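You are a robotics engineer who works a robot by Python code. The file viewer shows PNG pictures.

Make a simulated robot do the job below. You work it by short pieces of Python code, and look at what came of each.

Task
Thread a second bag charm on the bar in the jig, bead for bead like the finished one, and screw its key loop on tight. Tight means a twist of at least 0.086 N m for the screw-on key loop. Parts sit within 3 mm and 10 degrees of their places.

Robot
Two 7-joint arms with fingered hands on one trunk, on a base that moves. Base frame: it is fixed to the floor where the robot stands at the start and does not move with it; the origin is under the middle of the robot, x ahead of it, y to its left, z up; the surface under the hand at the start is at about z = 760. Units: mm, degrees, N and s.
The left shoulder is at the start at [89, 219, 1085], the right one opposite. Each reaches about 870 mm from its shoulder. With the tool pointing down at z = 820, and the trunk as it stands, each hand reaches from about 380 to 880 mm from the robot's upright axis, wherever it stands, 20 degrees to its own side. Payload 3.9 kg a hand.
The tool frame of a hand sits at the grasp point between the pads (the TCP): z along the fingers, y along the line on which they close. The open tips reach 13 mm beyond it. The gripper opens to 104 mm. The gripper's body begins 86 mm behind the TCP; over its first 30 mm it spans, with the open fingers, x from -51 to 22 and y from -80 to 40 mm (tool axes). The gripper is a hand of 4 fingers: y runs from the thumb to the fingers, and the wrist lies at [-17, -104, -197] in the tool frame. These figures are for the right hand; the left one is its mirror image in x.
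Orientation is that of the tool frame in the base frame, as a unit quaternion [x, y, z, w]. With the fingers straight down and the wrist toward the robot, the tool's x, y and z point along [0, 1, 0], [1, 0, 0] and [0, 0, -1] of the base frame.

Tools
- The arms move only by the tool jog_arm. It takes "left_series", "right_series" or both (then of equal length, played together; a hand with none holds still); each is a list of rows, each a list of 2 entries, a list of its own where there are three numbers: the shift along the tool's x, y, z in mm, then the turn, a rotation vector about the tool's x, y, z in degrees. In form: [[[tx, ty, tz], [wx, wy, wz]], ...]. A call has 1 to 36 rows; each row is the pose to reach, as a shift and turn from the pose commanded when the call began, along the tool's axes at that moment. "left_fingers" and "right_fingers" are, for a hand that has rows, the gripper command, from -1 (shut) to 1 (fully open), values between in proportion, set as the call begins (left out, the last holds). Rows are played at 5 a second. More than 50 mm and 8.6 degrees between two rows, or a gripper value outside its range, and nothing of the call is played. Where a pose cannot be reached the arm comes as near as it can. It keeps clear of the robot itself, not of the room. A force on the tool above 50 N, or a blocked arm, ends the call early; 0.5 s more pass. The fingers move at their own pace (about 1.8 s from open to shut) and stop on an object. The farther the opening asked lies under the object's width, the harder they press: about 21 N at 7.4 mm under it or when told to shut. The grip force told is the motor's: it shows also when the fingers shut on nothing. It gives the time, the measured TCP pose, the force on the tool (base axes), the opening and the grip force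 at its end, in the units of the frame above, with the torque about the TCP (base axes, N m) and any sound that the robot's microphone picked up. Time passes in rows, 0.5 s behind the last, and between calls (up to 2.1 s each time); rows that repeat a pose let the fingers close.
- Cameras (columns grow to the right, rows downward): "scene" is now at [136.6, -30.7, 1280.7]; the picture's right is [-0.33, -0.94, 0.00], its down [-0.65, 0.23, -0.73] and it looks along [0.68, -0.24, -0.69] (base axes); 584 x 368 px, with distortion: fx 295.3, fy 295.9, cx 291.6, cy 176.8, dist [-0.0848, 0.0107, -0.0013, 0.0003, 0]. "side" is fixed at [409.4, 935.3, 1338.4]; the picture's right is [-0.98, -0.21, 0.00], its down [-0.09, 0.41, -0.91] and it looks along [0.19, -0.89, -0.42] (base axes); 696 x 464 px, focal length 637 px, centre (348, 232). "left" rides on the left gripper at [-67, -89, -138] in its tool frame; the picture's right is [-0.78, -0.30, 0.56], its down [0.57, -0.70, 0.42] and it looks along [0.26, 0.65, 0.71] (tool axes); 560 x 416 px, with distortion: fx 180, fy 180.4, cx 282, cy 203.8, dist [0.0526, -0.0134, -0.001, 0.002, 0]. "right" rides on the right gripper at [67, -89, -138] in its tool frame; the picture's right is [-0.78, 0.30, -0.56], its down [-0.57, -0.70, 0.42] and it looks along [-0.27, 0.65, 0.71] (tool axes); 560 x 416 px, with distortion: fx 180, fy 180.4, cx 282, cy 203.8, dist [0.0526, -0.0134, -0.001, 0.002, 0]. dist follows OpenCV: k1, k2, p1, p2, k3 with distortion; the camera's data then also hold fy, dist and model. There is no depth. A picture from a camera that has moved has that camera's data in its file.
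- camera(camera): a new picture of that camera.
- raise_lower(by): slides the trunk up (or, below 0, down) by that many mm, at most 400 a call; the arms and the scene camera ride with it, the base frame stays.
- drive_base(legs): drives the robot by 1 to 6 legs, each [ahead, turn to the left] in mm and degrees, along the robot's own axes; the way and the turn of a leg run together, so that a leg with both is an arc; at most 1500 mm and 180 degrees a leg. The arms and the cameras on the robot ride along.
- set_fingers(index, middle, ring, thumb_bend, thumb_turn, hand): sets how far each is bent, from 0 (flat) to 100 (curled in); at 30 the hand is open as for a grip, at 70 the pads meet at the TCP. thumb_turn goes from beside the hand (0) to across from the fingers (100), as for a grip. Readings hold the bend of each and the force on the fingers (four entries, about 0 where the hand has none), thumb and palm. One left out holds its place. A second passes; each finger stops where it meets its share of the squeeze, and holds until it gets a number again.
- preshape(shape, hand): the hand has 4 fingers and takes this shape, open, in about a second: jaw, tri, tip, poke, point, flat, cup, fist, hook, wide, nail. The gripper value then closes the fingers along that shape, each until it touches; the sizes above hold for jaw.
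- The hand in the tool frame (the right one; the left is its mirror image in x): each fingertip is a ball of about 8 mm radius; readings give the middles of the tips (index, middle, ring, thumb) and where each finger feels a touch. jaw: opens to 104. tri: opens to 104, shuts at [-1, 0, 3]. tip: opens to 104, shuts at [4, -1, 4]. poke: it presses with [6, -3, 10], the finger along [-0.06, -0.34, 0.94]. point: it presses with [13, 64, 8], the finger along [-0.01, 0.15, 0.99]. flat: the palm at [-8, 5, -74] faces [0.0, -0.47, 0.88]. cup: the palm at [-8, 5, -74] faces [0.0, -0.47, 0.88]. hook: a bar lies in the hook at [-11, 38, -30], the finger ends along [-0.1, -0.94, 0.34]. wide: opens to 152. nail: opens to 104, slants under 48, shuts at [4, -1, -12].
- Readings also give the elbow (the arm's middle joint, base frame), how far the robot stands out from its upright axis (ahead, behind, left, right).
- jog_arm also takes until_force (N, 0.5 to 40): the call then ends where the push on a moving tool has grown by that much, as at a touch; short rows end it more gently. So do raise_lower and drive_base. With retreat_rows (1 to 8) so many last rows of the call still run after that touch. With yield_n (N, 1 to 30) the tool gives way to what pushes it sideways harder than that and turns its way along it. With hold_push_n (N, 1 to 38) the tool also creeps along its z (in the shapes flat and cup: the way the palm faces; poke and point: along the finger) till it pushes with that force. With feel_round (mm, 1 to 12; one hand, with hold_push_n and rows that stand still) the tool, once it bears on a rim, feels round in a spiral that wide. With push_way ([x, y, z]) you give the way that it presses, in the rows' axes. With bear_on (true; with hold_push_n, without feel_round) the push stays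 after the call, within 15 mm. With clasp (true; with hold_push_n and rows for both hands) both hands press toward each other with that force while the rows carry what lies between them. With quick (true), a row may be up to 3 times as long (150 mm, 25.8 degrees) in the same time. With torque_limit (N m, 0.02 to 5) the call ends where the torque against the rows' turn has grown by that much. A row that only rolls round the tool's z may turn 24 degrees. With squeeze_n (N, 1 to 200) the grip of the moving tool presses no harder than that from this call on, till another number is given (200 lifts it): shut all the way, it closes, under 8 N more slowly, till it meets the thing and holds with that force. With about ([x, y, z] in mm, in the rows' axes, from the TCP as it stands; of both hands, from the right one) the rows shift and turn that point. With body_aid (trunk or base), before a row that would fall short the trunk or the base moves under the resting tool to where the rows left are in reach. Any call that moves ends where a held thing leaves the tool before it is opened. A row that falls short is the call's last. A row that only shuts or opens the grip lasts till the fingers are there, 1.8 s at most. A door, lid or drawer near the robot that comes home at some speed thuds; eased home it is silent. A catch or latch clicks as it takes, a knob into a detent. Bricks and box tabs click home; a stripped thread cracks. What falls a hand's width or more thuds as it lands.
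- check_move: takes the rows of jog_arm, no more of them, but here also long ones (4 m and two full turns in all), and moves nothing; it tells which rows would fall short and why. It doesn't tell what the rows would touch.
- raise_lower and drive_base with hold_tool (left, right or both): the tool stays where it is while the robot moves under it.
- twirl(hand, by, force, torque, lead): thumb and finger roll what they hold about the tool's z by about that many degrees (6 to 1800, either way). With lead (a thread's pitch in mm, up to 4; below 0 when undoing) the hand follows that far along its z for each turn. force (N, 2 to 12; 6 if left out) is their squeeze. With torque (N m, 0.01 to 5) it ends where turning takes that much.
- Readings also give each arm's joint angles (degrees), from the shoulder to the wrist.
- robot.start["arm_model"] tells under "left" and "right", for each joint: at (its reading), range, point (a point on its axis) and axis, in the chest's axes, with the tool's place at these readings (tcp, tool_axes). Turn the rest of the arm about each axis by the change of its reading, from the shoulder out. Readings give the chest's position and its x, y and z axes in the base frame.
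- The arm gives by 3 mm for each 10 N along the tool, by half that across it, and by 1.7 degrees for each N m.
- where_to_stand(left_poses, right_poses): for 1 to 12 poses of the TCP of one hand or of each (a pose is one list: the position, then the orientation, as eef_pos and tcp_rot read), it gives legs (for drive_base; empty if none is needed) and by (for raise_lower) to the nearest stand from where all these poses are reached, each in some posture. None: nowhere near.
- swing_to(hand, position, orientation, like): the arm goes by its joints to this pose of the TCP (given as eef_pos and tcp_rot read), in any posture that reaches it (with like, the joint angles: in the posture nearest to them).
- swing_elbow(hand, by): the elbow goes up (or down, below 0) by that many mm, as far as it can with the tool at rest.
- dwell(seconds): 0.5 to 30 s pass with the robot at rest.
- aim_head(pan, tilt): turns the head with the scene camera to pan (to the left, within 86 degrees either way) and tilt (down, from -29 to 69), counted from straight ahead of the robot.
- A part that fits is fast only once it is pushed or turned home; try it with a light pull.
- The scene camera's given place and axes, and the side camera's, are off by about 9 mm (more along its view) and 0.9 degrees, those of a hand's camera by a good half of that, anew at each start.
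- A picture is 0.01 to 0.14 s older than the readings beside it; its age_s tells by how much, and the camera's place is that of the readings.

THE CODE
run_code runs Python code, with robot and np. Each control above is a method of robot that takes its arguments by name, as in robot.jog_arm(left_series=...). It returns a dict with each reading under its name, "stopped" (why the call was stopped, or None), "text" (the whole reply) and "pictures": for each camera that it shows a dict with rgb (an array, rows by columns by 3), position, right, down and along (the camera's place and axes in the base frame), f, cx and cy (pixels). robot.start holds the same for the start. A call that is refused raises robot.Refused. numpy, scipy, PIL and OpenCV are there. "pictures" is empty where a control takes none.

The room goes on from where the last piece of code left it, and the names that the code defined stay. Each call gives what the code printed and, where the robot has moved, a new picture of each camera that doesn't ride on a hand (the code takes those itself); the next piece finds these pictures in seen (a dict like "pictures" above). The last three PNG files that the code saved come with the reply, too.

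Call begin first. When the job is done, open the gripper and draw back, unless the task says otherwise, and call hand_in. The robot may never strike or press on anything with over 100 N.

Request:
begin()

```text
The code runs in /workdir/runs/start0.
clock: 0.0
left_eef_pos: [590.7, 131.2, 1110.0]
left_tcp_rot: [0.707, 0.707, 0.0, 0.0]
left_force: [0.1, -0.4, 0.1]
left_wrist_torque: [-0.01, -0.03, 0.0]
left_opening: 103.6
left_gripper_force: 0.0
left_shape: jaw
left_bend: [30.0, 30.0, 30.0, 30.0, 98.0]
left_finger forces: [0.0, 0.0, 0.0, 0.0, 0.0, 0.0]
left_fingertips: [[-12.2, 59.7, 3.2], [10.7, 60.4, 4.2], [35.0, 60.0, 0.2], [0.1, -59.7, 0.5]]
left_joint angles: [68.6, 40.2, -23.4, 107.2, 50.1, -115.2, 50.5]
left_elbow: [351.0, 335.6, 1047.1]
right_eef_pos: [553.1, -243.8, 1028.5]
right_tcp_rot: [0.707, 0.708, 0.0, 0.0]
right_force: [0.2, 0.4, -0.3]
right_wrist_torque: [0.01, 0.03, -0.01]
right_opening: 103.7
right_gripper_force: 0.1
right_shape: jaw
right_bend: [30.0, 30.0, 30.0, 30.0, 98.0]
right_finger forces: [0.0, 0.0, 0.0, 0.1, 0.0, 0.0]
right_fingertips: [[11.4, 59.9, 3.1], [-11.1, 61.1, 3.7], [-34.7, 59.7, 0.0], [-0.2, -59.5, 0.4]]
right_joint angles: [61.8, 85.3, -35.4, 104.8, -99.5, 79.8, -144.5]
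right_elbow: [211.2, -480.1, 1123.7]
trunk travel left (down, up): [-525.0, 415.0]
robot x, y, heading: [0.1, -0.8, 0.0]
stands out: [669.0, 235.0, 414.0, 549.0]
chest position: [0.1, 0.5, 1072.1]
chest axes: [[1.0, 0.0, -0.0001], [0.0, 1.0, 0.0], [0.0001, 0.0, 1.0]]
head pan, tilt: [-19.4, 43.5]
at 0 s; pictures: scene, side
```

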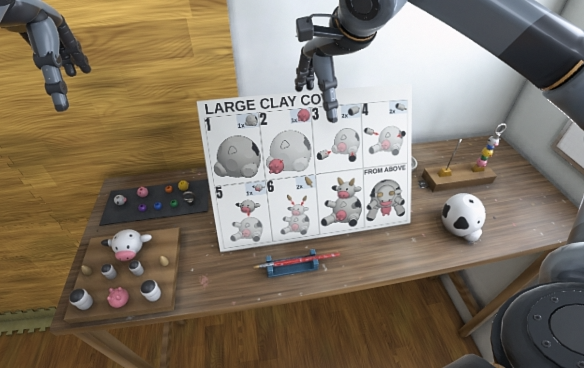

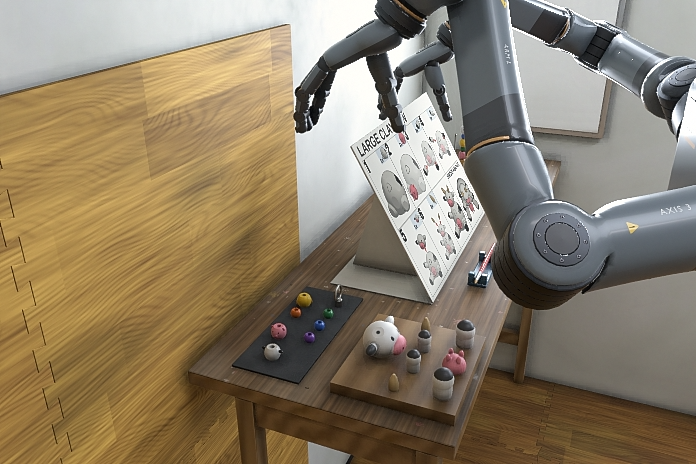

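```python
from PIL import Image
import cv2
print(robot.start.keys())
print(robot.start['arm_model'])
P=robot.start['pictures']
for k,v in P.items():
    print(k,{a:b for a,b in v.items() if a!='rgb'})
def crop(p,box,s=4,name='c.png'):
    im=Image.fromarray(p['rgb'] if isinstance(p,dict) else p).crop(box)
    im=im.resize((int(im.width*s),int(im.height*s)),Image.LANCZOS); im.save(name); return im
crop(P['scene'],(400,100,540,260),6,'a.png')
crop(P['scene'],(60,160,220,330),6,'b.png')
crop(P['side'],(220,260,400,400),6,'c.png')
```

```text
dict_keys(['stopped', 'text', 'clock', 'left_eef_pos', 'left_tcp_rot', 'left_force', 'left_wrist_torque', 'left_opening', 'left_gripper_force', 'left_shape', 'left_bend', 'left_finger forces', 'left_fingertips', 'left_joint angles', 'left_elbow', 'right_eef_pos', 'right_tcp_rot', 'right_force', 'right_wrist_torque', 'right_opening', 'right_gripper_force', 'right_shape', 'right_bend', 'right_finger forces', 'right_fingertips', 'right_joint angles', 'right_elbow', 'trunk travel left (down, up)', 'robot x, y, heading', 'stands out', 'chest position', 'chest axes', 'head pan, tilt', 'pictures', 'arm_model'])
{'left': {'at': [68.65, 40.15, -23.37, 107.15, 50.13, -115.17, 50.47], 'range': [[-66.0, 170.0], [-23.0, 147.0], [-147.0, 147.0], [2.0, 144.0], [-164.0, 164.0], [-115.0, 115.0], [-172.0, 172.0]], 'point': [[69.9, 153.6, 0.1], [89.0, 219.2, 12.6], [163.4, 260.1, -5.2], [351.3, 338.2, -27.2], [402.2, 270.4, 47.6], [487.4, 147.8, 235.2], [520.5, 147.8, 191.3]], 'axis': [[0.0, -0.9553, -0.2955], [0.3641, -0.2752, 0.8898], [-0.8576, -0.4718, 0.2049], [0.1892, -0.6598, -0.7273], [-0.2042, 0.698, -0.6863], [-0.6159, -0.6365, -0.4642], [-0.6018, 0.0, 0.7986]], 'slides': [False, False, False, False, False, False, False], 'tcp': [591.8, 131.0, 38.7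], 'tool_axes': [[0.0, 1.0, 0.0], [1.0, 0.0, 0.0], [0.0, 0.0, -1.0]]}, 'right': {'at': [61.79, 85.32, -35.37, 104.82, -99.53, 79.8, -144.53], 'range': [[-66.0, 170.0], [-23.0, 147.0], [-147.0, 147.0], [2.0, 144.0], [-164.0, 164.0], [-115.0, 115.0], [-172.0, 172.0]], 'point': [[69.9, -153.5, 0.1], [88.0, -219.8, 10.4], [116.5, -301.3, 19.6], [208.5, -481.0, 52.4], [305.9, -443.1, 95.5], [450.3, -260.4, 153.0], [483.4, -260.4, 109.0]], 'axis': [[0.0, -0.9553, 0.2955], [-0.4726, -0.2604, -0.8419], [0.3283, -0.9386, 0.106], [-0.3934, -0.0338, 0.9188], [0.7462, 0.572, 0.3406], [-0.4645, 0.8139, -0.3492], [0.6015, 0.0005, -0.7989]], 'slides': [False, False, False, False, False, False, False], 'tcp': [554.6, -243.5, -43.6], 'tool_axes': [[-0.0011, 1.0, -0.0002], [1.0, 0.0011, -0.0005], [-0.0005, -0.0002, -1.0]]}}
scene {'position': array([ 136.6,  -30.7, 1280.7]), 'right': array([-0.3324, -0.9431,  0.    ]), 'down': array([-0.6491,  0.2288, -0.7255]), 'along': array([ 0.6842, -0.2412, -0.6883]), 'f': 295.3, 'cx': 291.6, 'cy': 176.8, 'fy': 295.9, 'dist': array([-0.0848,  0.0107, -0.0013,  0.0003,  0.    ]), 'model': 'radial', 'age_s': 0.051}
right {'position': array([ 465.8, -174.9, 1165.5]), 'right': array([ 0.2995, -0.7744,  0.5574]), 'down': array([-0.7   , -0.5753, -0.423 ]), 'along': array([ 0.6483, -0.2635, -0.7143]), 'f': 180.0, 'cx': 282.0, 'cy': 203.8, 'fy': 180.4, 'dist': array([ 0.0526, -0.0134, -0.001 ,  0.002 ,  0.    ]), 'model': 'radial', 'age_s': 0.038}
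left {'position': array([ 501.6,   63.5, 1250. ]), 'right': array([-0.2964, -0.7745, -0.5588]), 'down': array([-0.7015,  0.5735, -0.423 ]), 'along': array([ 0.6481,  0.2666, -0.7134]), 'f': 180.0, 'cx': 282.0, 'cy': 203.8, 'fy': 180.4, 'dist': array([ 0.0526, -0.0134, -0.001 ,  0.002 ,  0.    ]), 'model': 'radial', 'age_s': 0.039}
side {'position': array([ 409.4,  935.3, 1338.4]), 'right': array([-0.9769, -0.2138,  0.    ]), 'down': array([-0.0889,  0.406 , -0.9096]), 'along': array([ 0.1945, -0.8885, -0.4156]), 'f': 637.4, 'cx': 348.0, 'cy': 232.0, 'age_s': 0.029}
at 0 s; pictures: a.png, b.png, c.png
```

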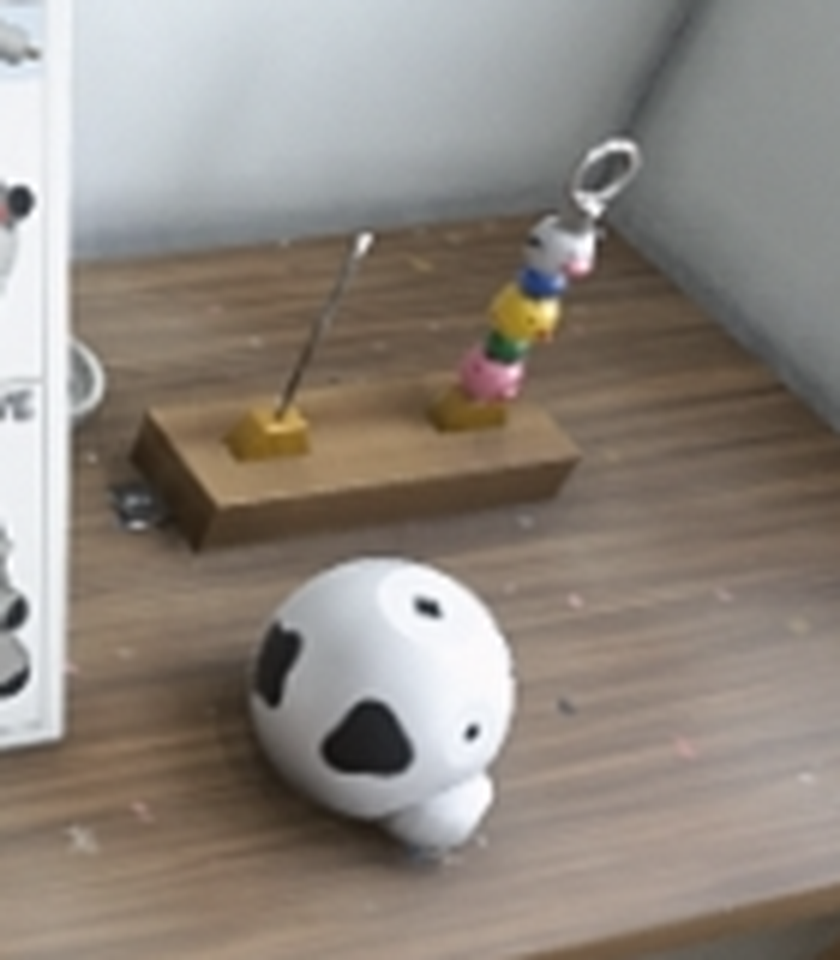

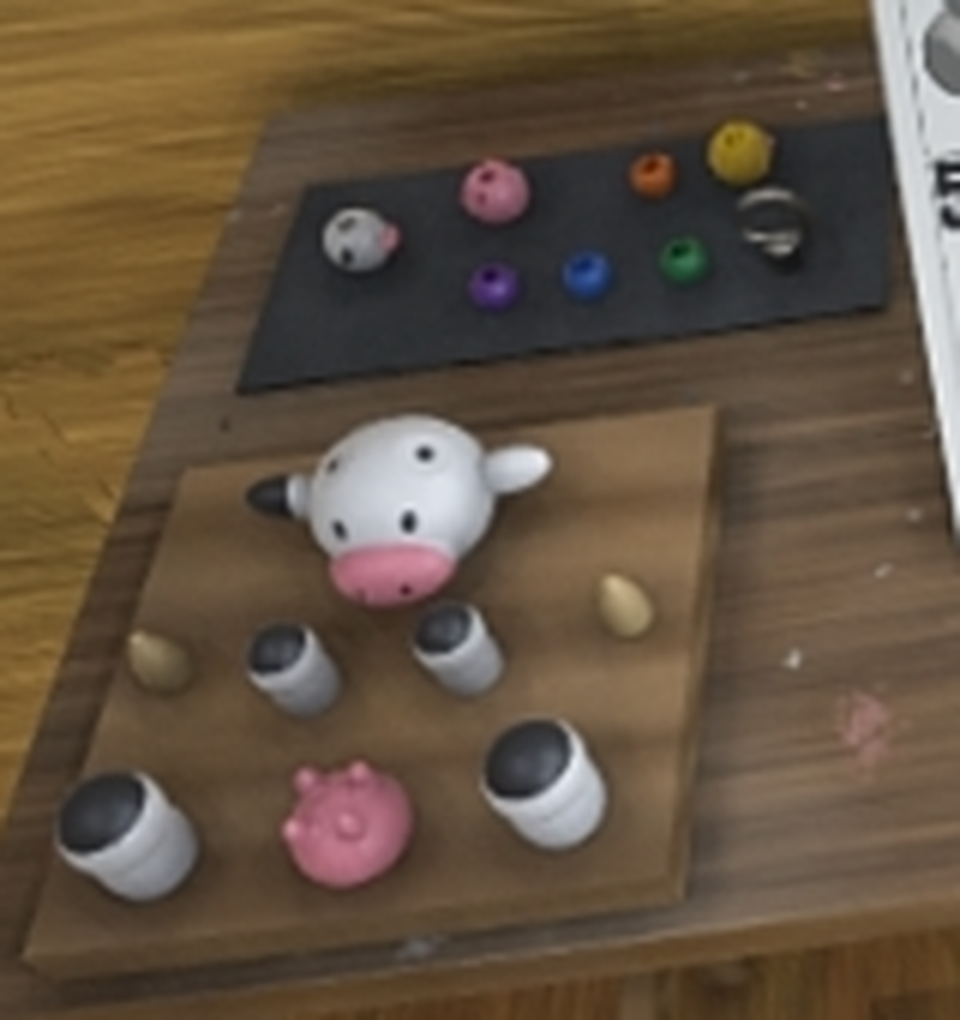

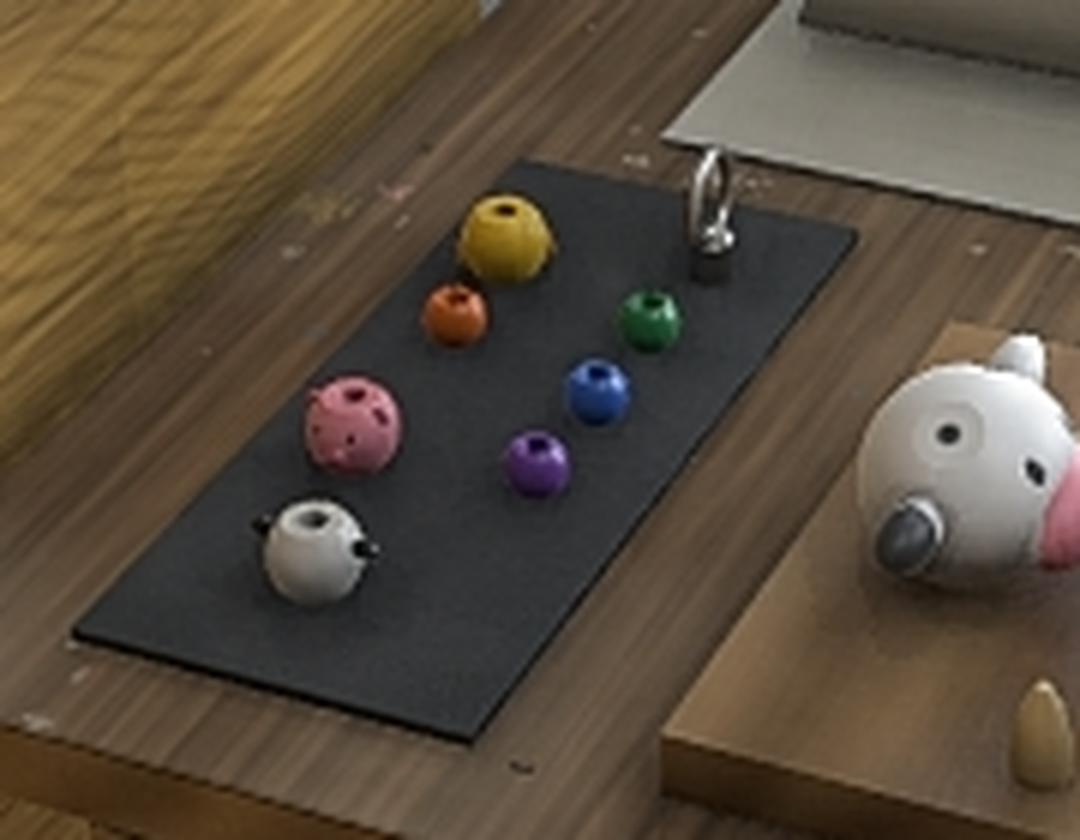

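```python
from scipy.spatial.transform import Rotation as Rot
np.set_printoptions(precision=2,suppress=True,linewidth=150)
def Kof(p): return np.array([[p['f'],0,p['cx']],[0,p.get('fy',p['f']),p['cy']],[0,0,1.]])
def Rof(p):
    R=np.array([p['right'],p['down'],p['along']],float).T
    U,_,Vt=np.linalg.svd(R); return U@Vt
def ray(p,u,v):
    d=np.array(p.get('dist',np.zeros(5)),float)
    xy=cv2.undistortPointsIter(np.array([[[u,v]]],float),Kof(p),d,None,None,(3,100,1e-9))[0,0]
    r=Rof(p)@np.array([xy[0],xy[1],1.]); return np.array(p['position'],float),r/np.linalg.norm(r)
def onz(p,u,v,z):
    o,r=ray(p,u,v); return o+r*(z-o[2])/r[2]
def proj(p,X):
    X=np.atleast_2d(np.array(X,float)); c=(X-p['position'])@Rof(p)
    uv,_=cv2.projectPoints(c,np.zeros(3),np.zeros(3),Kof(p),np.array(p.get('dist',np.zeros(5)),float)); return uv[:,0].squeeze()
def tri(obs):
    A=np.zeros((3,3));b=np.zeros(3)
    for p,u,v in obs:
        o,r=ray(p,u,v); M=np.eye(3)-np.outer(r,r); A+=M;b+=M@o
    X=np.linalg.solve(A,b)
    return X,[np.round(proj(p,X)-[u,v],1) for p,u,v in obs]
S=P['scene'];D=P['side']
beads={'cow':((355,240),(315,550)),'pig':((495,190),(353,425)),'orange':((652,175),(455,315)),'chick':((740,153),(505,240)),'purple':((495,286),(537,463)),'blue':((587,275),(597,392)),'green':((684,260),(649,320)),'loopbase':((786,255),(711,265))}
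for k,(a,b) in beads.items():
    u,v=60+a[0]/6-.5,160+a[1]/6-.5; u2,v2=220+b[0]/6-.5,260+b[1]/6-.5
    print(k,tri([(S,u,v),(D,u2,v2)]))
for n,a in {'jig fl':(197,548),'jig bl':(132,462),'jig fr':(555,497)}.items():
    print(n,onz(S,400+a[0]/6,100+a[1]/6,760))
for n,a in {'bar base':(282,415),'bar2':(480,400)}.items():
    print(n,onz(S,400+a[0]/6,100+a[1]/6,795))
for n,a in {'board l':(220,251),'board r':(410,223),'table fl':(52,333),'table fr':(583,235),'table bl':(104,179),'table br':(499,135),'cow':(464,226)}.items():
    print(n,onz(S,a[0],a[1],760))
print('board tl',tri([(S,197,98),(D,351,145)]),'board tr',tri([(S,412,85),(D,428,93)]))
Image.fromarray(P['left']['rgb']).resize((1120,832),Image.LANCZOS).save('a.png')
Image.fromarray(P['right']['rgb']).resize((1120,832),Image.LANCZOS).save('b.png')
Image.fromarray(P['scene']['rgb']).resize((1168,736),Image.LANCZOS).save('c.png')
```

```text
cow (array([685.23, 197.67, 789.57]), [array([ 0., -0.]), array([0., 0.])])
pig (array([692.99, 144.51, 790.95]), [array([-0. ,  0.2]), array([-0.2, -0.2])])
orange (array([683.39,  84.81, 789.  ]), [array([-0. ,  0.1]), array([-0.1, -0.1])])
chick (array([679.39,  49.78, 793.04]), [array([-0. ,  0.2]), array([-0.2, -0.2])])
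purple (array([644.12, 145.08, 787.11]), [array([-0. ,  0.4]), array([-0.4, -0.4])])
blue (array([637.27, 111.08, 788.08]), [array([-0. ,  0.4]), array([-0.4, -0.5])])
green (array([632.06,  75.26, 789.11]), [array([-0. ,  0.4]), array([-0.4, -0.4])])
loopbase (array([623.77,  38.69, 786.53]), [array([-0. ,  0.7]), array([-0.6, -0.7])])
jig fl [ 488.12 -526.14  760.  ]
jig bl [ 540.47 -532.78  760.  ]
jig fr [ 457.96 -699.22  760.  ]
bar base [ 515.37 -578.71  795.  ]
bar2 [ 493.55 -669.78  795.  ]
board l [495.34  -1.94 760.  ]
board r [ 425.36 -412.41  760.  ]
table fl [420.52 310.81 760.  ]
table fr [ 249.87 -775.98  760.  ]
table bl [809.91 255.69 760.  ]
table br [ 616.02 -896.34  760.  ]
cow [ 374.78 -523.94  760.  ]
board tl (array([ 614.87,  -29.22, 1039.24]), [array([-0.1, -1.1]), array([0.4, 1. ])]) board tr (array([ 529.09, -398.89, 1045.84]), [array([ 0.3, -2.4]), array([0.7, 1.9])])
at 0 s; pictures: a.png, b.png, c.png
```

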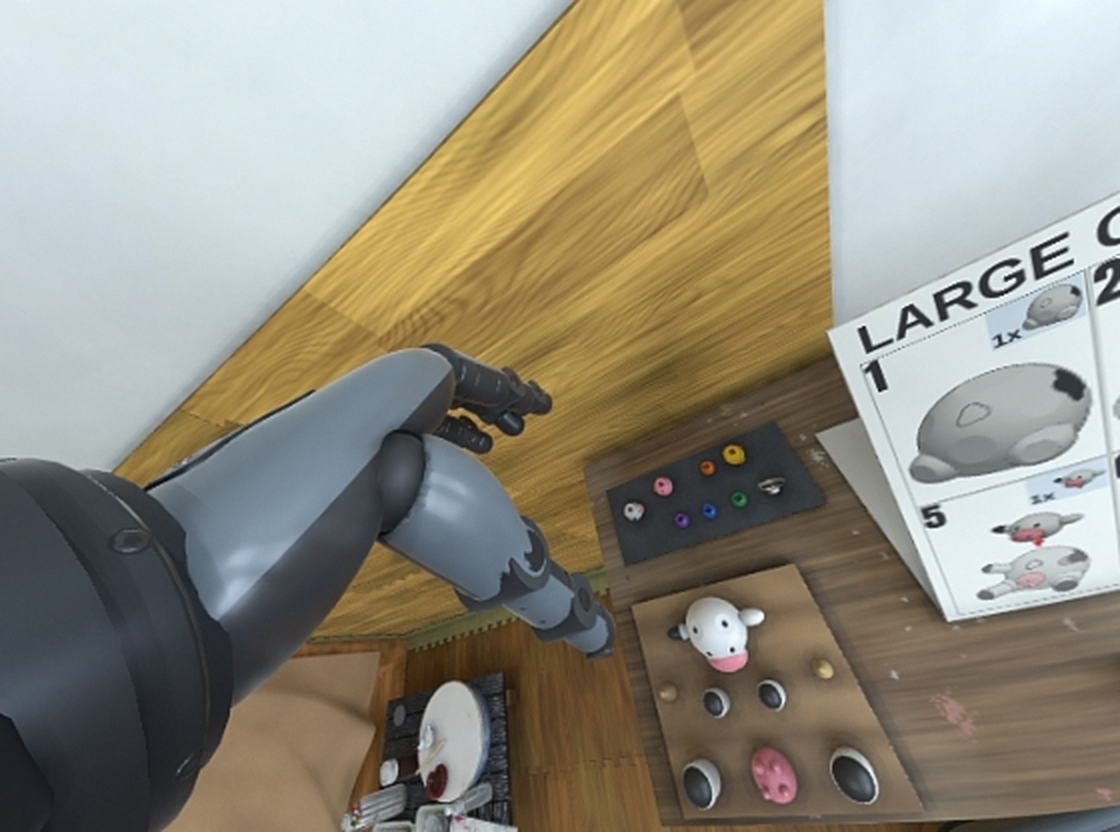

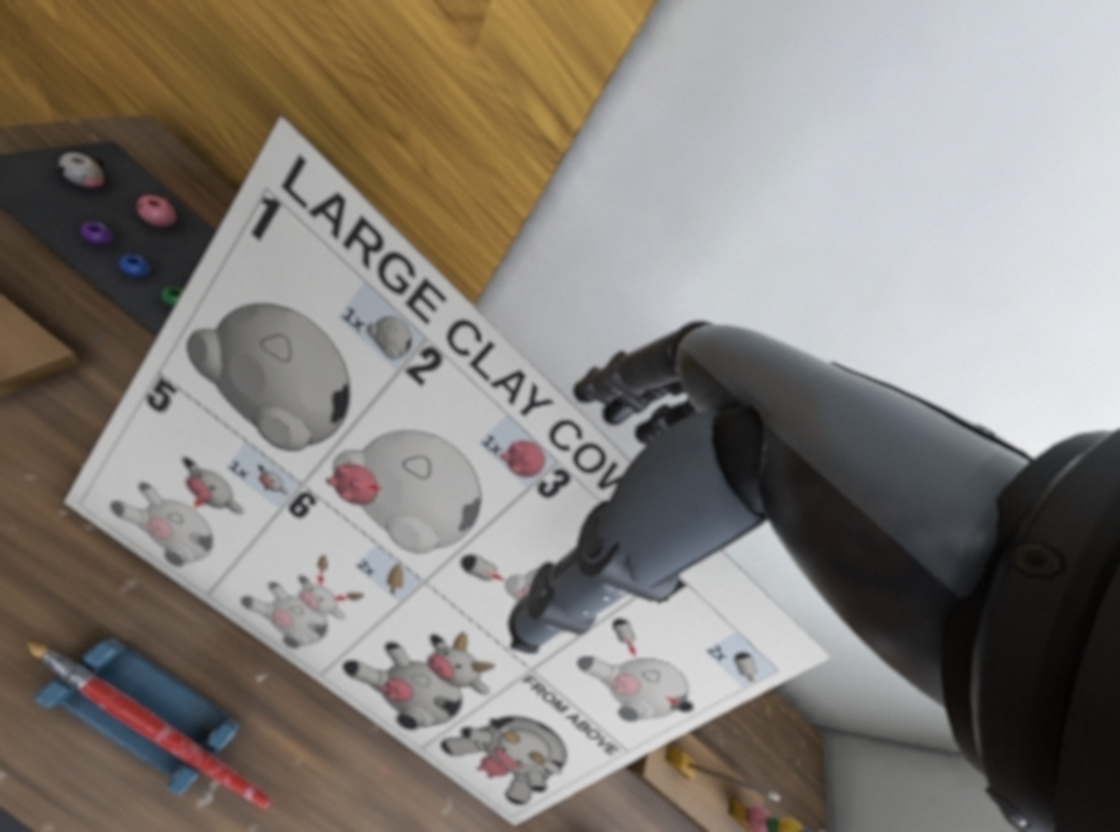

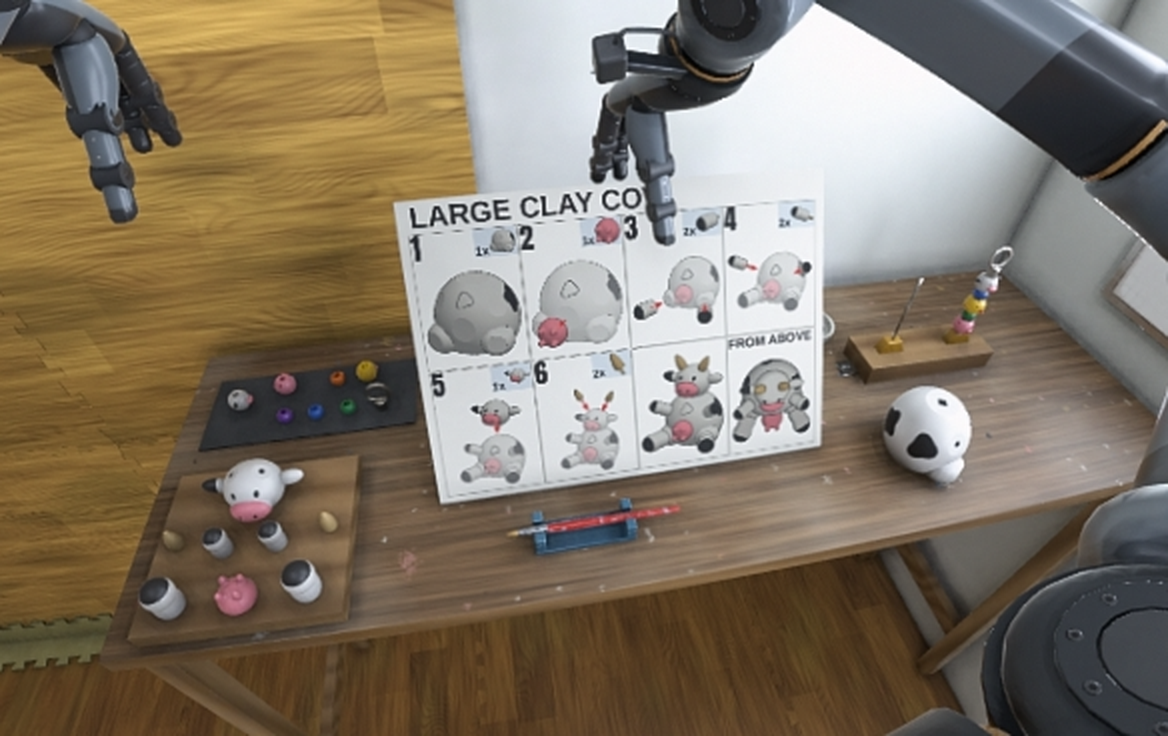

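```python
ST={}
def upd(r):
    for k,v in r.items():
        if k not in('pictures','text'): ST[k]=v
    return r
upd(robot.start)
def pose(h): return np.array(ST[h+'_eef_pos'],float),Rot.from_quat(ST[h+'_tcp_rot'])
r=upd(robot.jog_arm(right_series=[[[0,0,-25*i],[0,0,0]] for i in range(1,5)]))
print(r['text'])
ims=[]
for pan,tilt in [(-80,45),(-50,35),(45,45),(80,50)]:
    r=upd(robot.aim_head(pan=pan,tilt=tilt))
    c=robot.camera(camera='scene')
    ims.append(c['pictures']['scene'])
print(c.keys())
room=ims
Image.fromarray(np.vstack([np.hstack([ims[0]['rgb'],ims[1]['rgb']]),np.hstack([ims[2]['rgb'],ims[3]['rgb']])])).resize((1752,1104),Image.LANCZOS).save('a.png')
```

```text
clock: 1.3
left_eef_pos: [590.9, 131.3, 1109.8]
left_tcp_rot: [0.707, 0.707, 0.0, 0.0]
left_force: [0.1, 0.2, -0.6]
left_wrist_torque: [0.01, -0.01, 0.0]
left_opening: 103.6
left_gripper_force: 0.0
left_shape: jaw
left_bend: [30.0, 30.0, 30.0, 30.0, 98.0]
left_finger forces: [0.1, 0.1, 0.0, 0.1, 0.0, 0.0]
left_fingertips: [[-12.2, 59.7, 3.2], [10.7, 60.4, 4.2], [35.0, 60.0, 0.2], [0.1, -59.7, 0.5]]
left_joint angles: [68.6, 40.2, -23.4, 107.1, 50.1, -115.2, 50.5]
left_elbow: [351.0, 335.6, 1047.1]
right_eef_pos: [554.9, -241.8, 1127.8]
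right_tcp_rot: [0.707, 0.708, 0.0, -0.001]
right_force: [0.4, -1.0, 0.4]
right_wrist_torque: [-0.03, 0.02, 0.0]
right_opening: 103.7
right_gripper_force: 0.0
right_shape: jaw
right_bend: [30.0, 30.0, 30.0, 30.0, 98.0]
right_finger forces: [0.0, 0.0, 0.1, 0.0, 0.0, 0.0]
right_fingertips: [[11.4, 59.9, 3.1], [-11.1, 61.1, 3.7], [-35.2, 59.7, -0.1], [-0.2, -59.5, 0.4]]
right_joint angles: [75.5, 80.2, -34.2, 94.4, -97.8, 92.9, -149.4]
right_elbow: [236.4, -463.3, 1147.1]
right joints allow a turn about the tool's z of: [120.0, -20.0]
trunk travel left (down, up): [-525.0, 415.0]
robot x, y, heading: [0.1, -0.8, 0.0]
stands out: [670.0, 235.0, 414.0, 532.0]
chest position: [0.2, 0.5, 1072.1]
chest axes: [[1.0, 0.0, -0.0002], [0.0, 1.0, -0.0001], [0.0002, 0.0001, 1.0]]
head pan, tilt: [-19.4, 43.5]
dict_keys(['stopped', 'text', 'taken', 'pictures'])
at 8 s; pictures: scene, side, a.png
```

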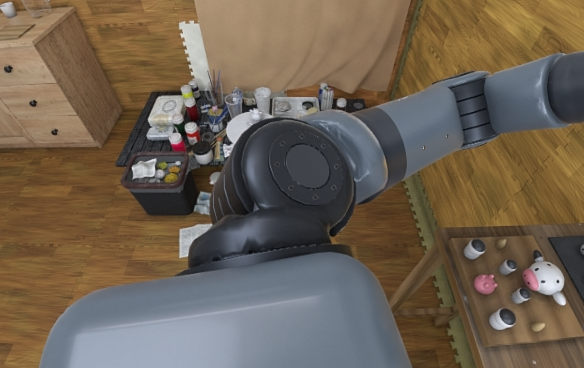

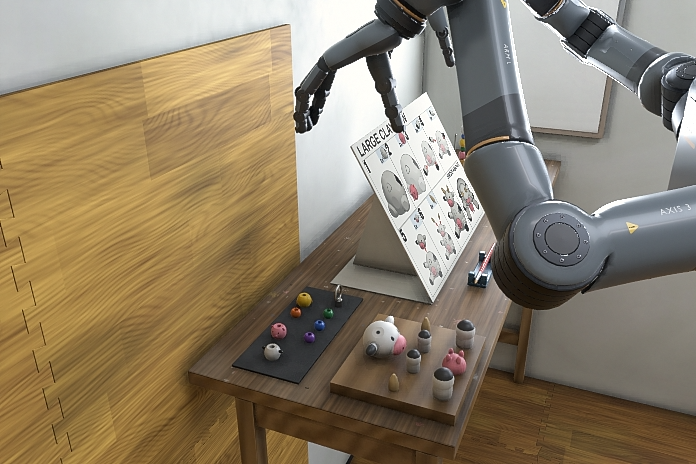

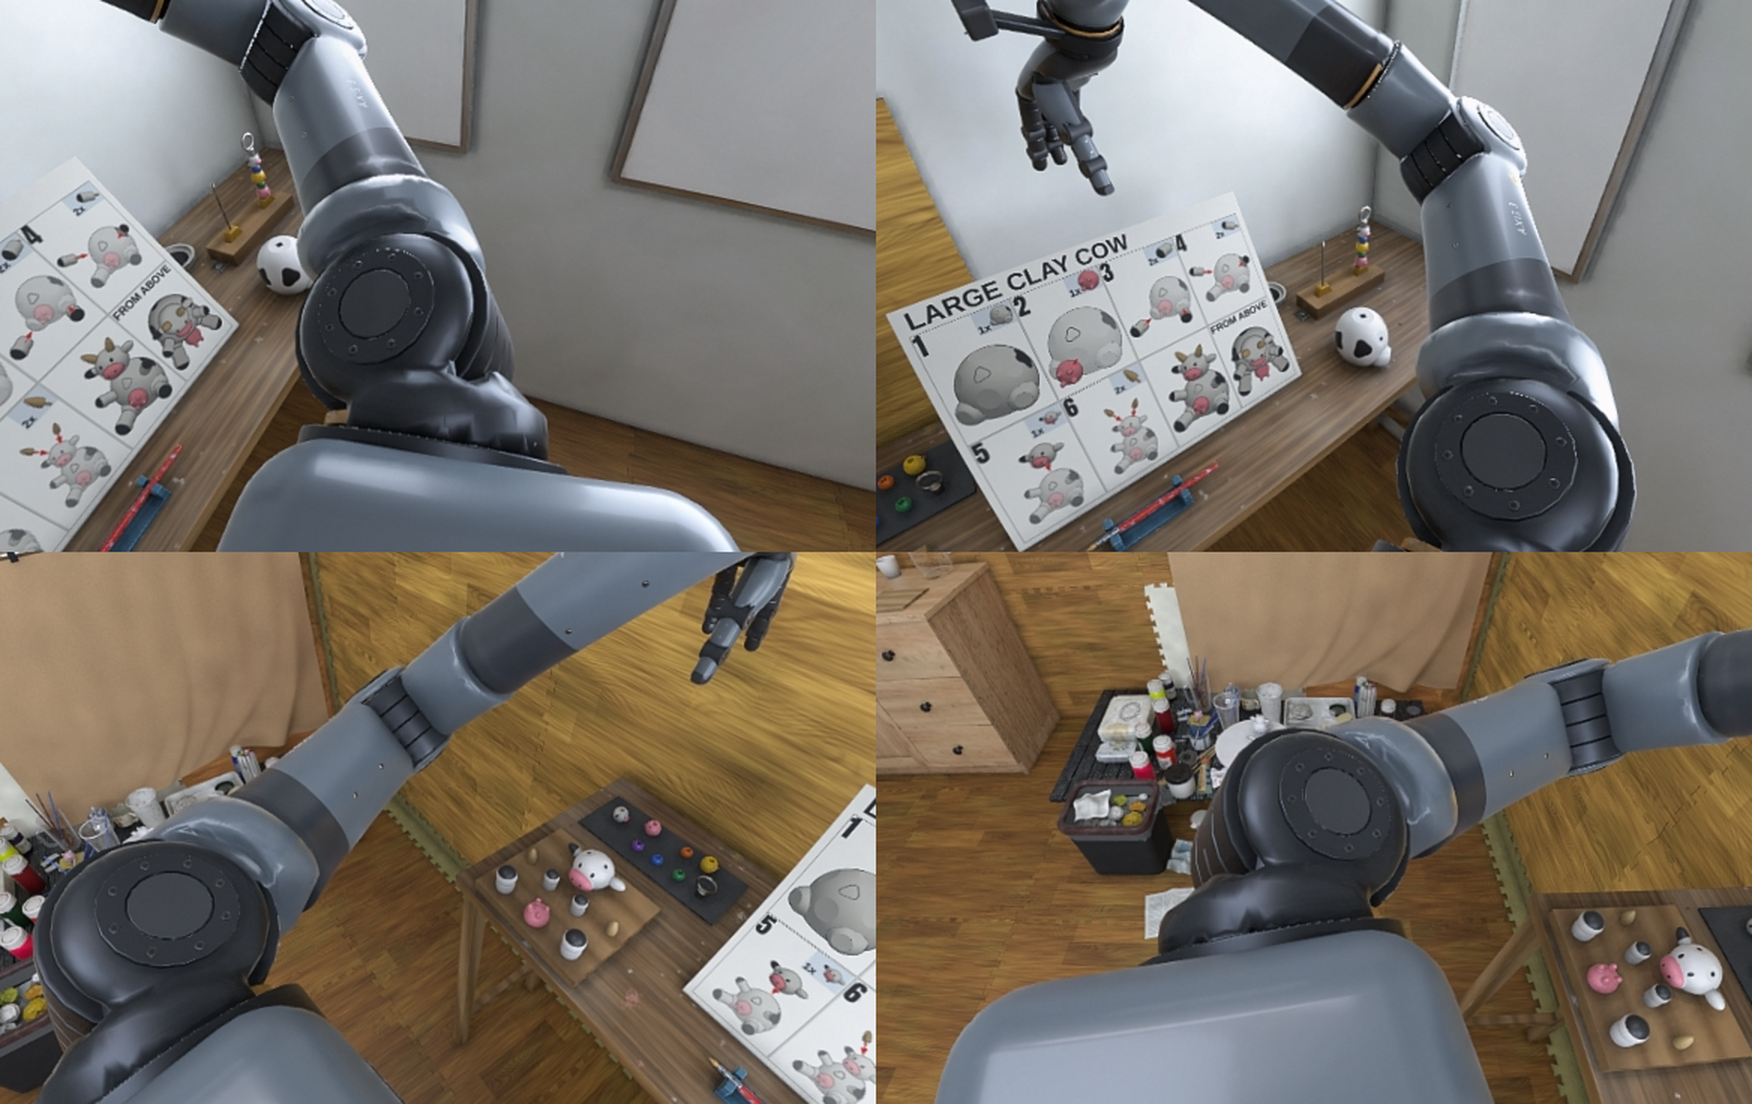

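```python
import time
AM=robot.start['arm_model']
def fk(h,q,chest=None):
    m=AM[h]; R=np.eye(3); t=np.zeros(3); pts=[];axs=[]
    for i in range(7):
        p=np.array(m['point'][i]);a=np.array(m['axis'][i]);a=a/np.linalg.norm(a)
        pts.append(R@p+t);axs.append(R@a)
        Ri=Rot.from_rotvec(a*np.radians(q[i]-m['at'][i])).as_matrix()
        t=R@(p-Ri@p)+t; R=R@Ri
    tcp=R@np.array(m['tcp'])+t; Rt=R@np.array(m['tool_axes']).T
    pts=np.array(pts);axs=np.array(axs)
    if chest is not None:
        c,Rc=chest; return Rc@tcp+c,Rc@Rt,pts@Rc.T+c,axs@Rc.T
    return tcp,Rt,pts,axs
def chest(): return np.array(ST['chest position']),np.array(ST['chest axes']).T
print(fk('right',ST['right_joint angles'],chest())[:3]); print(ST['right_eef_pos'])
a=room[0];b=room[1]
# wall/floor line
for u,v in [(520,398),(700,447),(872,492)]:
    print('floor',onz(a,u/1.5,v/1.5,0))
th=np.radians(-10)
U=np.array([np.cos(th),np.sin(th),0]);V=np.array([-np.sin(th),np.cos(th),0])
for n,(u,v) in {'tbr':(1378-876,222),'board tr':(1232-876,193)}.items(): print(n,onz(b,u/1.5,v/1.5,760),onz(b,u/1.5,v/1.5,1030))
print(onz(S,197,100,1030),onz(S,412,85,1030))
for u,v in [(487,1000-552),(462,1040-552)]:
    print('leg',onz(room[2],u/1.5,v/1.5,0))
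print('leg r',onz(S,461,335,0))
```

```text
(array([ 555.35, -242.43, 1128.67]), array([[-0.,  1.,  0.],
       [ 1.,  0.,  0.],
       [ 0.,  0., -1.]]), array([[  70.1 , -153.1 , 1072.17],
       [  90.  , -218.05, 1086.82],
       [ 128.15, -294.89, 1100.24],
       [ 237.67, -460.74, 1148.51],
       [ 323.89, -430.47, 1215.08],
       [ 450.91, -259.36, 1325.19],
       [ 484.04, -259.36, 1281.21]]))
[554.9, -241.9, 1127.8]
floor [ -73.1  -807.79    0.  ]
floor [-618.91 -727.02    0.  ]
floor [-1114.75  -648.98     0.  ]
tbr [ 600.83 -906.23  760.  ] [ 354.79 -487.11 1030.  ]
board tr [ 999.37 -785.03  760.  ] [ 552.16 -427.08 1030.  ]
[ 621.89  -28.12 1030.  ] [ 547.35 -416.95 1030.  ]
leg [586.03 329.93   0.  ]
leg [451.38 304.63   0.  ]
leg r [ 270.56 -827.18    0.  ]
at 8 s; pictures: none, as the robot has not moved
```

```python
from scipy.optimize import least_squares
def Rdown(yaw,tilt=0):
    # tool y points to azimuth yaw (deg); tilt>0 leans the fingers forward (away from wrist)
    R0=np.array([[0,1,0],[1,0,0],[0,0,-1.]]).T
    return Rot.from_euler('z',yaw,degrees=True)*Rot.from_matrix(R0)*Rot.from_euler('x',-tilt,degrees=True)
def mkchest(x,y,hd,z): return np.array([x,y,z],float),Rot.from_euler('z',hd,degrees=True).as_matrix()
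def ik(h,pos,R,ch,q0,elbz=None,w=0.05):
    rg=np.array(AM[h]['range']); Rm=R.as_matrix()
    q0=np.clip(q0,rg[:,0]+1,rg[:,1]-1)
    def f(q):
        t,Rt,pts,_=fk(h,q,ch)
        e=[t-pos,Rot.from_matrix(Rt@Rm.T).as_rotvec()*300,(q-q0)*0.005]
        if elbz is not None: e.append([(pts[3,2]-elbz)*w])
        return np.concatenate(e)
    s=least_squares(f,q0,bounds=(rg[:,0],rg[:,1]))
    return s.x,np.linalg.norm(s.fun[:6])
BL=np.array([495,-2,760.]);BR=np.array([425,-412,760.]);TL=np.array([621,-24,1035.]);TR=np.array([550,-430,1035.])
g=np.linspace(0,1,30)
BP=np.array([(BL*(1-a)+BR*a)*(1-b)+(TL*(1-a)+TR*a)*b for a in g for b in g])
def dboard(X): 
    X=np.atleast_2d(X); return np.sqrt(((X[:,None]-BP[None])**2).sum(-1)).min(1)
def seg(a,b,n=8): return np.array([a+(b-a)*t for t in np.linspace(0,1,n)])
def clear(h,q,ch):
    t,Rt,pts,_=fk(h,q,ch); sx=-1 if h=='left' else 1
    cam=t+Rt@np.array([67*sx,-89,-138.])
    hand=np.array([t+Rt@np.array([x*sx,y,z]) for x in(-51,25) for y in(-69,60) for z in(-129,-60,-10)])
    return dict(upper=dboard(seg(pts[1],pts[3])).min()-65,fore=dboard(np.vstack([seg(pts[3],pts[4]),seg(pts[4],pts[5])])).min()-55,wrist=dboard(seg(pts[5],t+Rt@np.array([0,-30,-110.]))).min()-45,cam=dboard(cam)[0]-30,hand=dboard(hand).min())
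ch=mkchest(-10,-210,-28,1200)
qL=np.array(ST['left_joint angles'])
for name,pos,yaws in [('cow',(690,198,775),(-30,0,30,60,90)),('loop',(628,38,790),(-60,-30,0,30,60)),('chick',(685,50,775),(-60,-30,0,30,60)),('jig lo',(515,-579,810),(-110,-80,-50,-20,10)),('jig hi',(515,-579,930),(-110,-80,-50,-20,10))]:
    for yaw in yaws:
        out=[]
        for q0 in ([68,40,-23,80,50,-90,50],[62,60,-35,80,-99,80,-144],[62,60,-35,80,-99,80,144]):
            q,e=ik('left',np.array(pos),Rdown(yaw),ch,np.array(q0,float),elbz=1150)
            if e<2: out.append((q,clear('left',q,ch),fk('left',q,ch)[2][3]))
        for q,c,el in out[:2]: print(name,yaw,q.round(),el.round(),{k:int(v) for k,v in c.items()})
```

```text
cow -30 [ -1.  82. -25.  64. 125. -34. -49.] [ 313.  194. 1149.] {'upper': 327, 'fore': 221, 'wrist': 204, 'cam': 169, 'hand': 224}
cow -30 [  57.   86. -117.   50. -164.  -35.  -87.] [ 388.  136. 1206.] {'upper': 264, 'fore': 204, 'wrist': 204, 'cam': 169, 'hand': 224}
cow 0 [-14.  83. -22.  81.  61. -20.  39.] [ 282.  211. 1150.] {'upper': 358, 'fore': 178, 'wrist': 182, 'cam': 119, 'hand': 195}
cow 0 [ -9.  83. -29.  60. -61.  18. 160.] [ 293.  206. 1150.] {'upper': 348, 'fore': 178, 'wrist': 182, 'cam': 119, 'hand': 195}
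cow 30 [ -9.  83. -30.  84.  36. -38.  89.] [ 293.  206. 1150.] {'upper': 349, 'fore': 123, 'wrist': 133, 'cam': 104, 'hand': 174}
cow 30 [  -6.   82.  -19.   67. -121.   37. -124.] [ 301.  201. 1150.] {'upper': 340, 'fore': 123, 'wrist': 133, 'cam': 104, 'hand': 174}
cow 60 [  9.  83. -46.  82.  43. -59. 113.] [ 328.  184. 1150.] {'upper': 310, 'fore': 83, 'wrist': 93, 'cam': 134, 'hand': 177}
cow 60 [  11.   82.  -34.   65. -129.   58.  -91.] [ 336.  178. 1150.] {'upper': 301, 'fore': 83, 'wrist': 93, 'cam': 134, 'hand': 177}
cow 90 [ 31.  79. -67.  72.  60. -73. 131.] [ 374.  144. 1150.] {'upper': 255, 'fore': 71, 'wrist': 91, 'cam': 186, 'hand': 161}
cow 90 [  34.   77.  -59.   51. -118.   72.  -71.] [ 383.  134. 1150.] {'upper': 242, 'fore': 75, 'wrist': 91, 'cam': 186, 'hand': 161}
loop -60 [-13.  82. -11.  93. 110. -39. -50.] [ 286.  209. 1150.] {'upper': 354, 'fore': 101, 'wrist': 47, 'cam': 74, 'hand': 63}
loop -60 [  88.   87. -142.   79. -164.  -31. -106.] [ 396.  117. 1272.] {'upper': 291, 'fore': 101, 'wrist': 47, 'cam': 74, 'hand': 63}
loop -30 [-24.  81. -10. 105.  60. -24.  18.] [ 257.  222. 1150.] {'upper': 380, 'fore': 76, 'wrist': 32, 'cam': 32, 'hand': 63}
loop -30 [-21.  81. -12.  84. -75.  23. 151.] [ 267.  218. 1150.] {'upper': 371, 'fore': 76, 'wrist': 32, 'cam': 32, 'hand': 63}
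loop 0 [-22.  82. -18. 108.  23. -37.  78.] [ 262.  220. 1150.] {'upper': 376, 'fore': 44, 'wrist': 13, 'cam': -1, 'hand': 28}
loop 0 [ -20.   81.   -5.   95. -128.   37. -134.] [ 269.  217. 1150.] {'upper': 370, 'fore': 44, 'wrist': 13, 'cam': -1, 'hand': 28}
loop 30 [ -7.  84. -33. 110.  24. -61. 108.] [ 296.  204. 1150.] {'upper': 345, 'fore': 10, 'wrist': -15, 'cam': -10, 'hand': 12}
loop 30 [  -6.   82.  -17.   99. -142.   60.  -94.] [ 302.  201. 1150.] {'upper': 339, 'fore': 10, 'wrist': -15, 'cam': -10, 'hand': 12}
loop 60 [ 15.  83. -51. 108.  38. -80. 132.] [ 341.  174. 1150.] {'upper': 296, 'fore': -24, 'wrist': -41, 'cam': 41, 'hand': 17}
loop 60 [  16.   81.  -37.   93. -137.   79.  -68.] [ 347.  169. 1150.] {'upper': 288, 'fore': -24, 'wrist': -41, 'cam': 41, 'hand': 17}
chick -60 [ 15.  81. -38.  73. 126. -41. -64.] [ 345.  171. 1149.] {'upper': 291, 'fore': 117, 'wrist': 95, 'cam': 79, 'hand': 120}
chick -60 [  74.   78. -131.   59. -164.  -40. -102.] [ 421.   91. 1226.] {'upper': 234, 'fore': 105, 'wrist': 95, 'cam': 79, 'hand': 120}
chick -30 [ -2.  83. -30.  91.  77. -22.   6.] [ 309.  196. 1150.] {'upper': 331, 'fore': 81, 'wrist': 74, 'cam': 21, 'hand': 90}
chick -30 [  4.  84. -41.  71. -48.  20. 131.] [ 318.  190. 1150.] {'upper': 321, 'fore': 81, 'wrist': 74, 'cam': 21, 'hand': 90}
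chick 0 [ -1.  84. -38.  95.  30. -31.  76.] [ 309.  197. 1150.] {'upper': 332, 'fore': 30, 'wrist': 36, 'cam': -1, 'hand': 64}
chick 0 [   1.   83.  -27.   79. -117.   30. -142.] [ 316.  192. 1150.] {'upper': 324, 'fore': 30, 'wrist': 36, 'cam': -1, 'hand': 64}
chick 30 [ 12.  83. -51.  97.  29. -54. 106.] [ 335.  179. 1150.] {'upper': 302, 'fore': -23, 'wrist': -13, 'cam': 44, 'hand': 70}
chick 30 [  13.   82.  -36.   84. -136.   53.  -98.] [ 341.  174. 1150.] {'upper': 296, 'fore': -23, 'wrist': -13, 'cam': 44, 'hand': 70}
chick 60 [ 31.  79. -67.  93.  43. -72. 128.] [ 373.  145. 1150.] {'upper': 256, 'fore': -46, 'wrist': -18, 'cam': 96, 'hand': 51}
chick 60 [  31.   78.  -53.   77. -132.   72.  -73.] [ 379.  138. 1150.] {'upper': 248, 'fore': -45, 'wrist': -18, 'cam': 96, 'hand': 51}
jig lo -110 [ 78.  17. -88.  51. 120. -42. -50.] [ 417. -202. 1149.] {'upper': 140, 'fore': -43, 'wrist': 18, 'cam': 25, 'hand': 81}
jig lo -110 [  95.   -1. -147.   31. -154.  -45.  -82.] [ 362. -278. 1191.] {'upper': 197, 'fore': -20, 'wrist': 19, 'cam': 25, 'hand': 82}
jig lo -80 [ 76.  26. -96.  73.  70. -27.  24.] [ 436. -160. 1150.] {'upper': 130, 'fore': -18, 'wrist': 5, 'cam': 76, 'hand': 88}
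jig lo -80 [ 77.  23. -99.  51. -65.  26. 158.] [ 431. -173. 1149.] {'upper': 132, 'fore': -22, 'wrist': 5, 'cam': 76, 'hand': 88}
jig lo -50 [  77.   24. -101.   77.   42.  -41.   78.] [ 433. -169. 1150.] {'upper': 131, 'fore': 26, 'wrist': 48, 'cam': 132, 'hand': 69}
jig lo -50 [  76.   22.  -88.   59. -119.   40. -134.] [ 429. -178. 1150.] {'upper': 133, 'fore': 22, 'wrist': 48, 'cam': 132, 'hand': 69}
jig lo -20 [  80.   16. -103.   73.   45.  -61.  105.] [ 414. -207. 1150.] {'upper': 142, 'fore': 63, 'wrist': 91, 'cam': 180, 'hand': 88}
jig lo -20 [  79.   14.  -87.   55. -130.   60. -100.] [ 408. -216. 1150.] {'upper': 145, 'fore': 58, 'wrist': 91, 'cam': 180, 'hand': 88}
jig lo 10 [  83.    3. -106.   57.   62.  -75.  122.] [ 371. -261. 1149.] {'upper': 170, 'fore': 95, 'wrist': 117, 'cam': 216, 'hand': 107}
jig lo 10 [  83.   -0.  -92.   34. -122.   73.  -81.] [ 358. -273. 1149.] {'upper': 179, 'fore': 90, 'wrist': 117, 'cam': 216, 'hand': 107}
jig hi -110 [ 73.  25. -64.  69.  94. -58. -33.] [ 437. -159. 1150.] {'upper': 130, 'fore': 41, 'wrist': 55, 'cam': 56, 'hand': 79}
jig hi -110 [ 74.  23. -69.  45. -69.  59. 122.] [ 431. -173. 1150.] {'upper': 132, 'fore': 37, 'wrist': 55, 'cam': 56, 'hand': 79}
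jig hi -80 [ 72.  32. -72.  85.  67. -49.  18.] [ 447. -128. 1150.] {'upper': 126, 'fore': 47, 'wrist': 55, 'cam': 110, 'hand': 76}
jig hi -80 [ 72.  30. -66.  62. -97.  50. 171.] [ 444. -139. 1150.] {'upper': 127, 'fore': 45, 'wrist': 55, 'cam': 110, 'hand': 76}
jig hi -50 [ 73.  30. -77.  89.  46. -60.  62.] [ 444. -138. 1150.] {'upper': 127, 'fore': 75, 'wrist': 81, 'cam': 161, 'hand': 69}
jig hi -50 [  72.   28.  -63.   71. -126.   60. -142.] [ 442. -146. 1150.] {'upper': 128, 'fore': 72, 'wrist': 81, 'cam': 161, 'hand': 69}
jig hi -20 [ 76.  22. -79.  84.  41. -79.  91.] [ 429. -177. 1150.] {'upper': 133, 'fore': 98, 'wrist': 106, 'cam': 201, 'hand': 91}
jig hi -20 [  74.   20.  -62.   68. -141.   79. -111.] [ 426. -184. 1150.] {'upper': 135, 'fore': 94, 'wrist': 106, 'cam': 201, 'hand': 91}
jig hi 10 [ 79.  11. -78.  69.  45. -95. 112.] [ 398. -230. 1150.] {'upper': 152, 'fore': 115, 'wrist': 121, 'cam': 227, 'hand': 92}
jig hi 10 [  77.    8.  -58.   54. -149.   95.  -90.] [ 393. -237. 1150.] {'upper': 155, 'fore': 109, 'wrist': 121, 'cam': 227, 'hand': 92}
at 8 s; pictures: none, as the robot has not moved
```

```python
ch0=mkchest(0,0,0,1222)
for q in ([0,0,0,10,0,0,0],[10,10,0,20,0,0,0],[20,5,0,120,0,0,0],[10,10,-20,110,-90,0,-90],[10,10,-20,110,-90,40,-144],[0,15,-10,125,-100,30,-144],[-10,10,0,120,-100,60,-144],[-20,10,0,120,-100,60,-144]):
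    t,R,pts,_=fk('right',np.array(q,float),ch0)
    print(q,'tcp',t.round(),'z',R[:,2],'y',R[:,1],'elb',pts[3].round(),'wr',pts[5].round())
```

```text
[0, 0, 0, 10, 0, 0, 0] tcp [ 133. -268.  370.] z [-0.45  0.   -0.89] y [ 0.89 -0.   -0.45] elb [ 100. -223.  933.] wr [ 129. -285.  592.]
[10, 10, 0, 20, 0, 0, 0] tcp [ 377. -400.  444.] z [-0.12 -0.18 -0.98] y [ 0.99 -0.   -0.12] elb [ 153. -270.  947.] wr [ 298. -382.  651.]
[20, 5, 0, 120, 0, 0, 0] tcp [ 616. -216. 1346.] z [0.97 0.09 0.21] y [-0.22  0.08  0.97] elb [ 202. -240.  961.] wr [ 449. -259. 1205.]
[10, 10, -20, 110, -90, 0, -90] tcp [ 576.  -39. 1244.] z [0.36 0.35 0.87] y [ 0.86  0.23 -0.45] elb [ 151. -260.  945.] wr [ 410. -117. 1116.]
[10, 10, -20, 110, -90, 40, -144] tcp [ 464.   91. 1178.] z [-0.24  0.94  0.24] y [ 0.97  0.26 -0.02] elb [ 151. -260.  945.] wr [ 410. -117. 1116.]
[0, 15, -10, 125, -100, 30, -144] tcp [ 472.   -5. 1210.] z [0.09 0.98 0.18] y [ 0.98 -0.13  0.18] elb [  99. -293.  941.] wr [ 355. -182. 1140.]
[-10, 10, 0, 120, -100, 60, -144] tcp [ 449.  -41. 1075.] z [-0.06  1.   -0.01] y [ 0.98  0.06 -0.18] elb [  46. -273.  937.] wr [ 356. -244. 1080.]
[-20, 10, 0, 120, -100, 60, -144] tcp [ 424.  -60. 1014.] z [-0.01  1.   -0.  ] y [ 0.94  0.01 -0.35] elb [  -7. -271.  945.] wr [ 323. -258. 1035.]
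at 8 s; pictures: none, as the robot has not moved
```

```python
def brief(r,h='left'):
    print('t',r.get('clock'),'stop',r.get('stopped'),'| pos',r[h+'_eef_pos'],'F',r[h+'_force'],'T',r[h+'_wrist_torque'],'open',r[h+'_opening'],'grip',r[h+'_gripper_force'])
r=upd(robot.raise_lower(by=150)); print(r['stopped'],r['chest position'])
qp=np.array([8,8,0,136,-100,0,-144.])
t,R,pts,_=fk('right',qp,chest()); print(t,pts[3],pts[5])
q0=np.array(ST['right_joint angles'])
for s in np.linspace(0,1,8):
    tt,_,pp,_=fk('right',q0+(qp-q0)*s,chest()); print(tt.round(),pp[3].round())
```

```text
None [0.3, -1.0, 1221.0]
[ 422.45 -152.91 1419.69] [ 142.07 -262.11  941.39] [ 317.97 -206.46 1229.87]
[ 555. -243. 1278.] [ 239. -462. 1297.]
[ 565. -136. 1233.] [ 271. -447. 1247.]
[ 543.  -39. 1215.] [ 287. -428. 1188.]
[ 505.   31. 1234.] [ 286. -405. 1125.]
[ 469.   57. 1284.] [ 269. -377. 1063.]
[ 446.   32. 1347.] [ 236. -344. 1010.]
[ 435.  -43. 1398.] [ 192. -305.  968.]
[ 422. -153. 1420.] [ 142. -262.  941.]
at 10 s; pictures: scene, side
```

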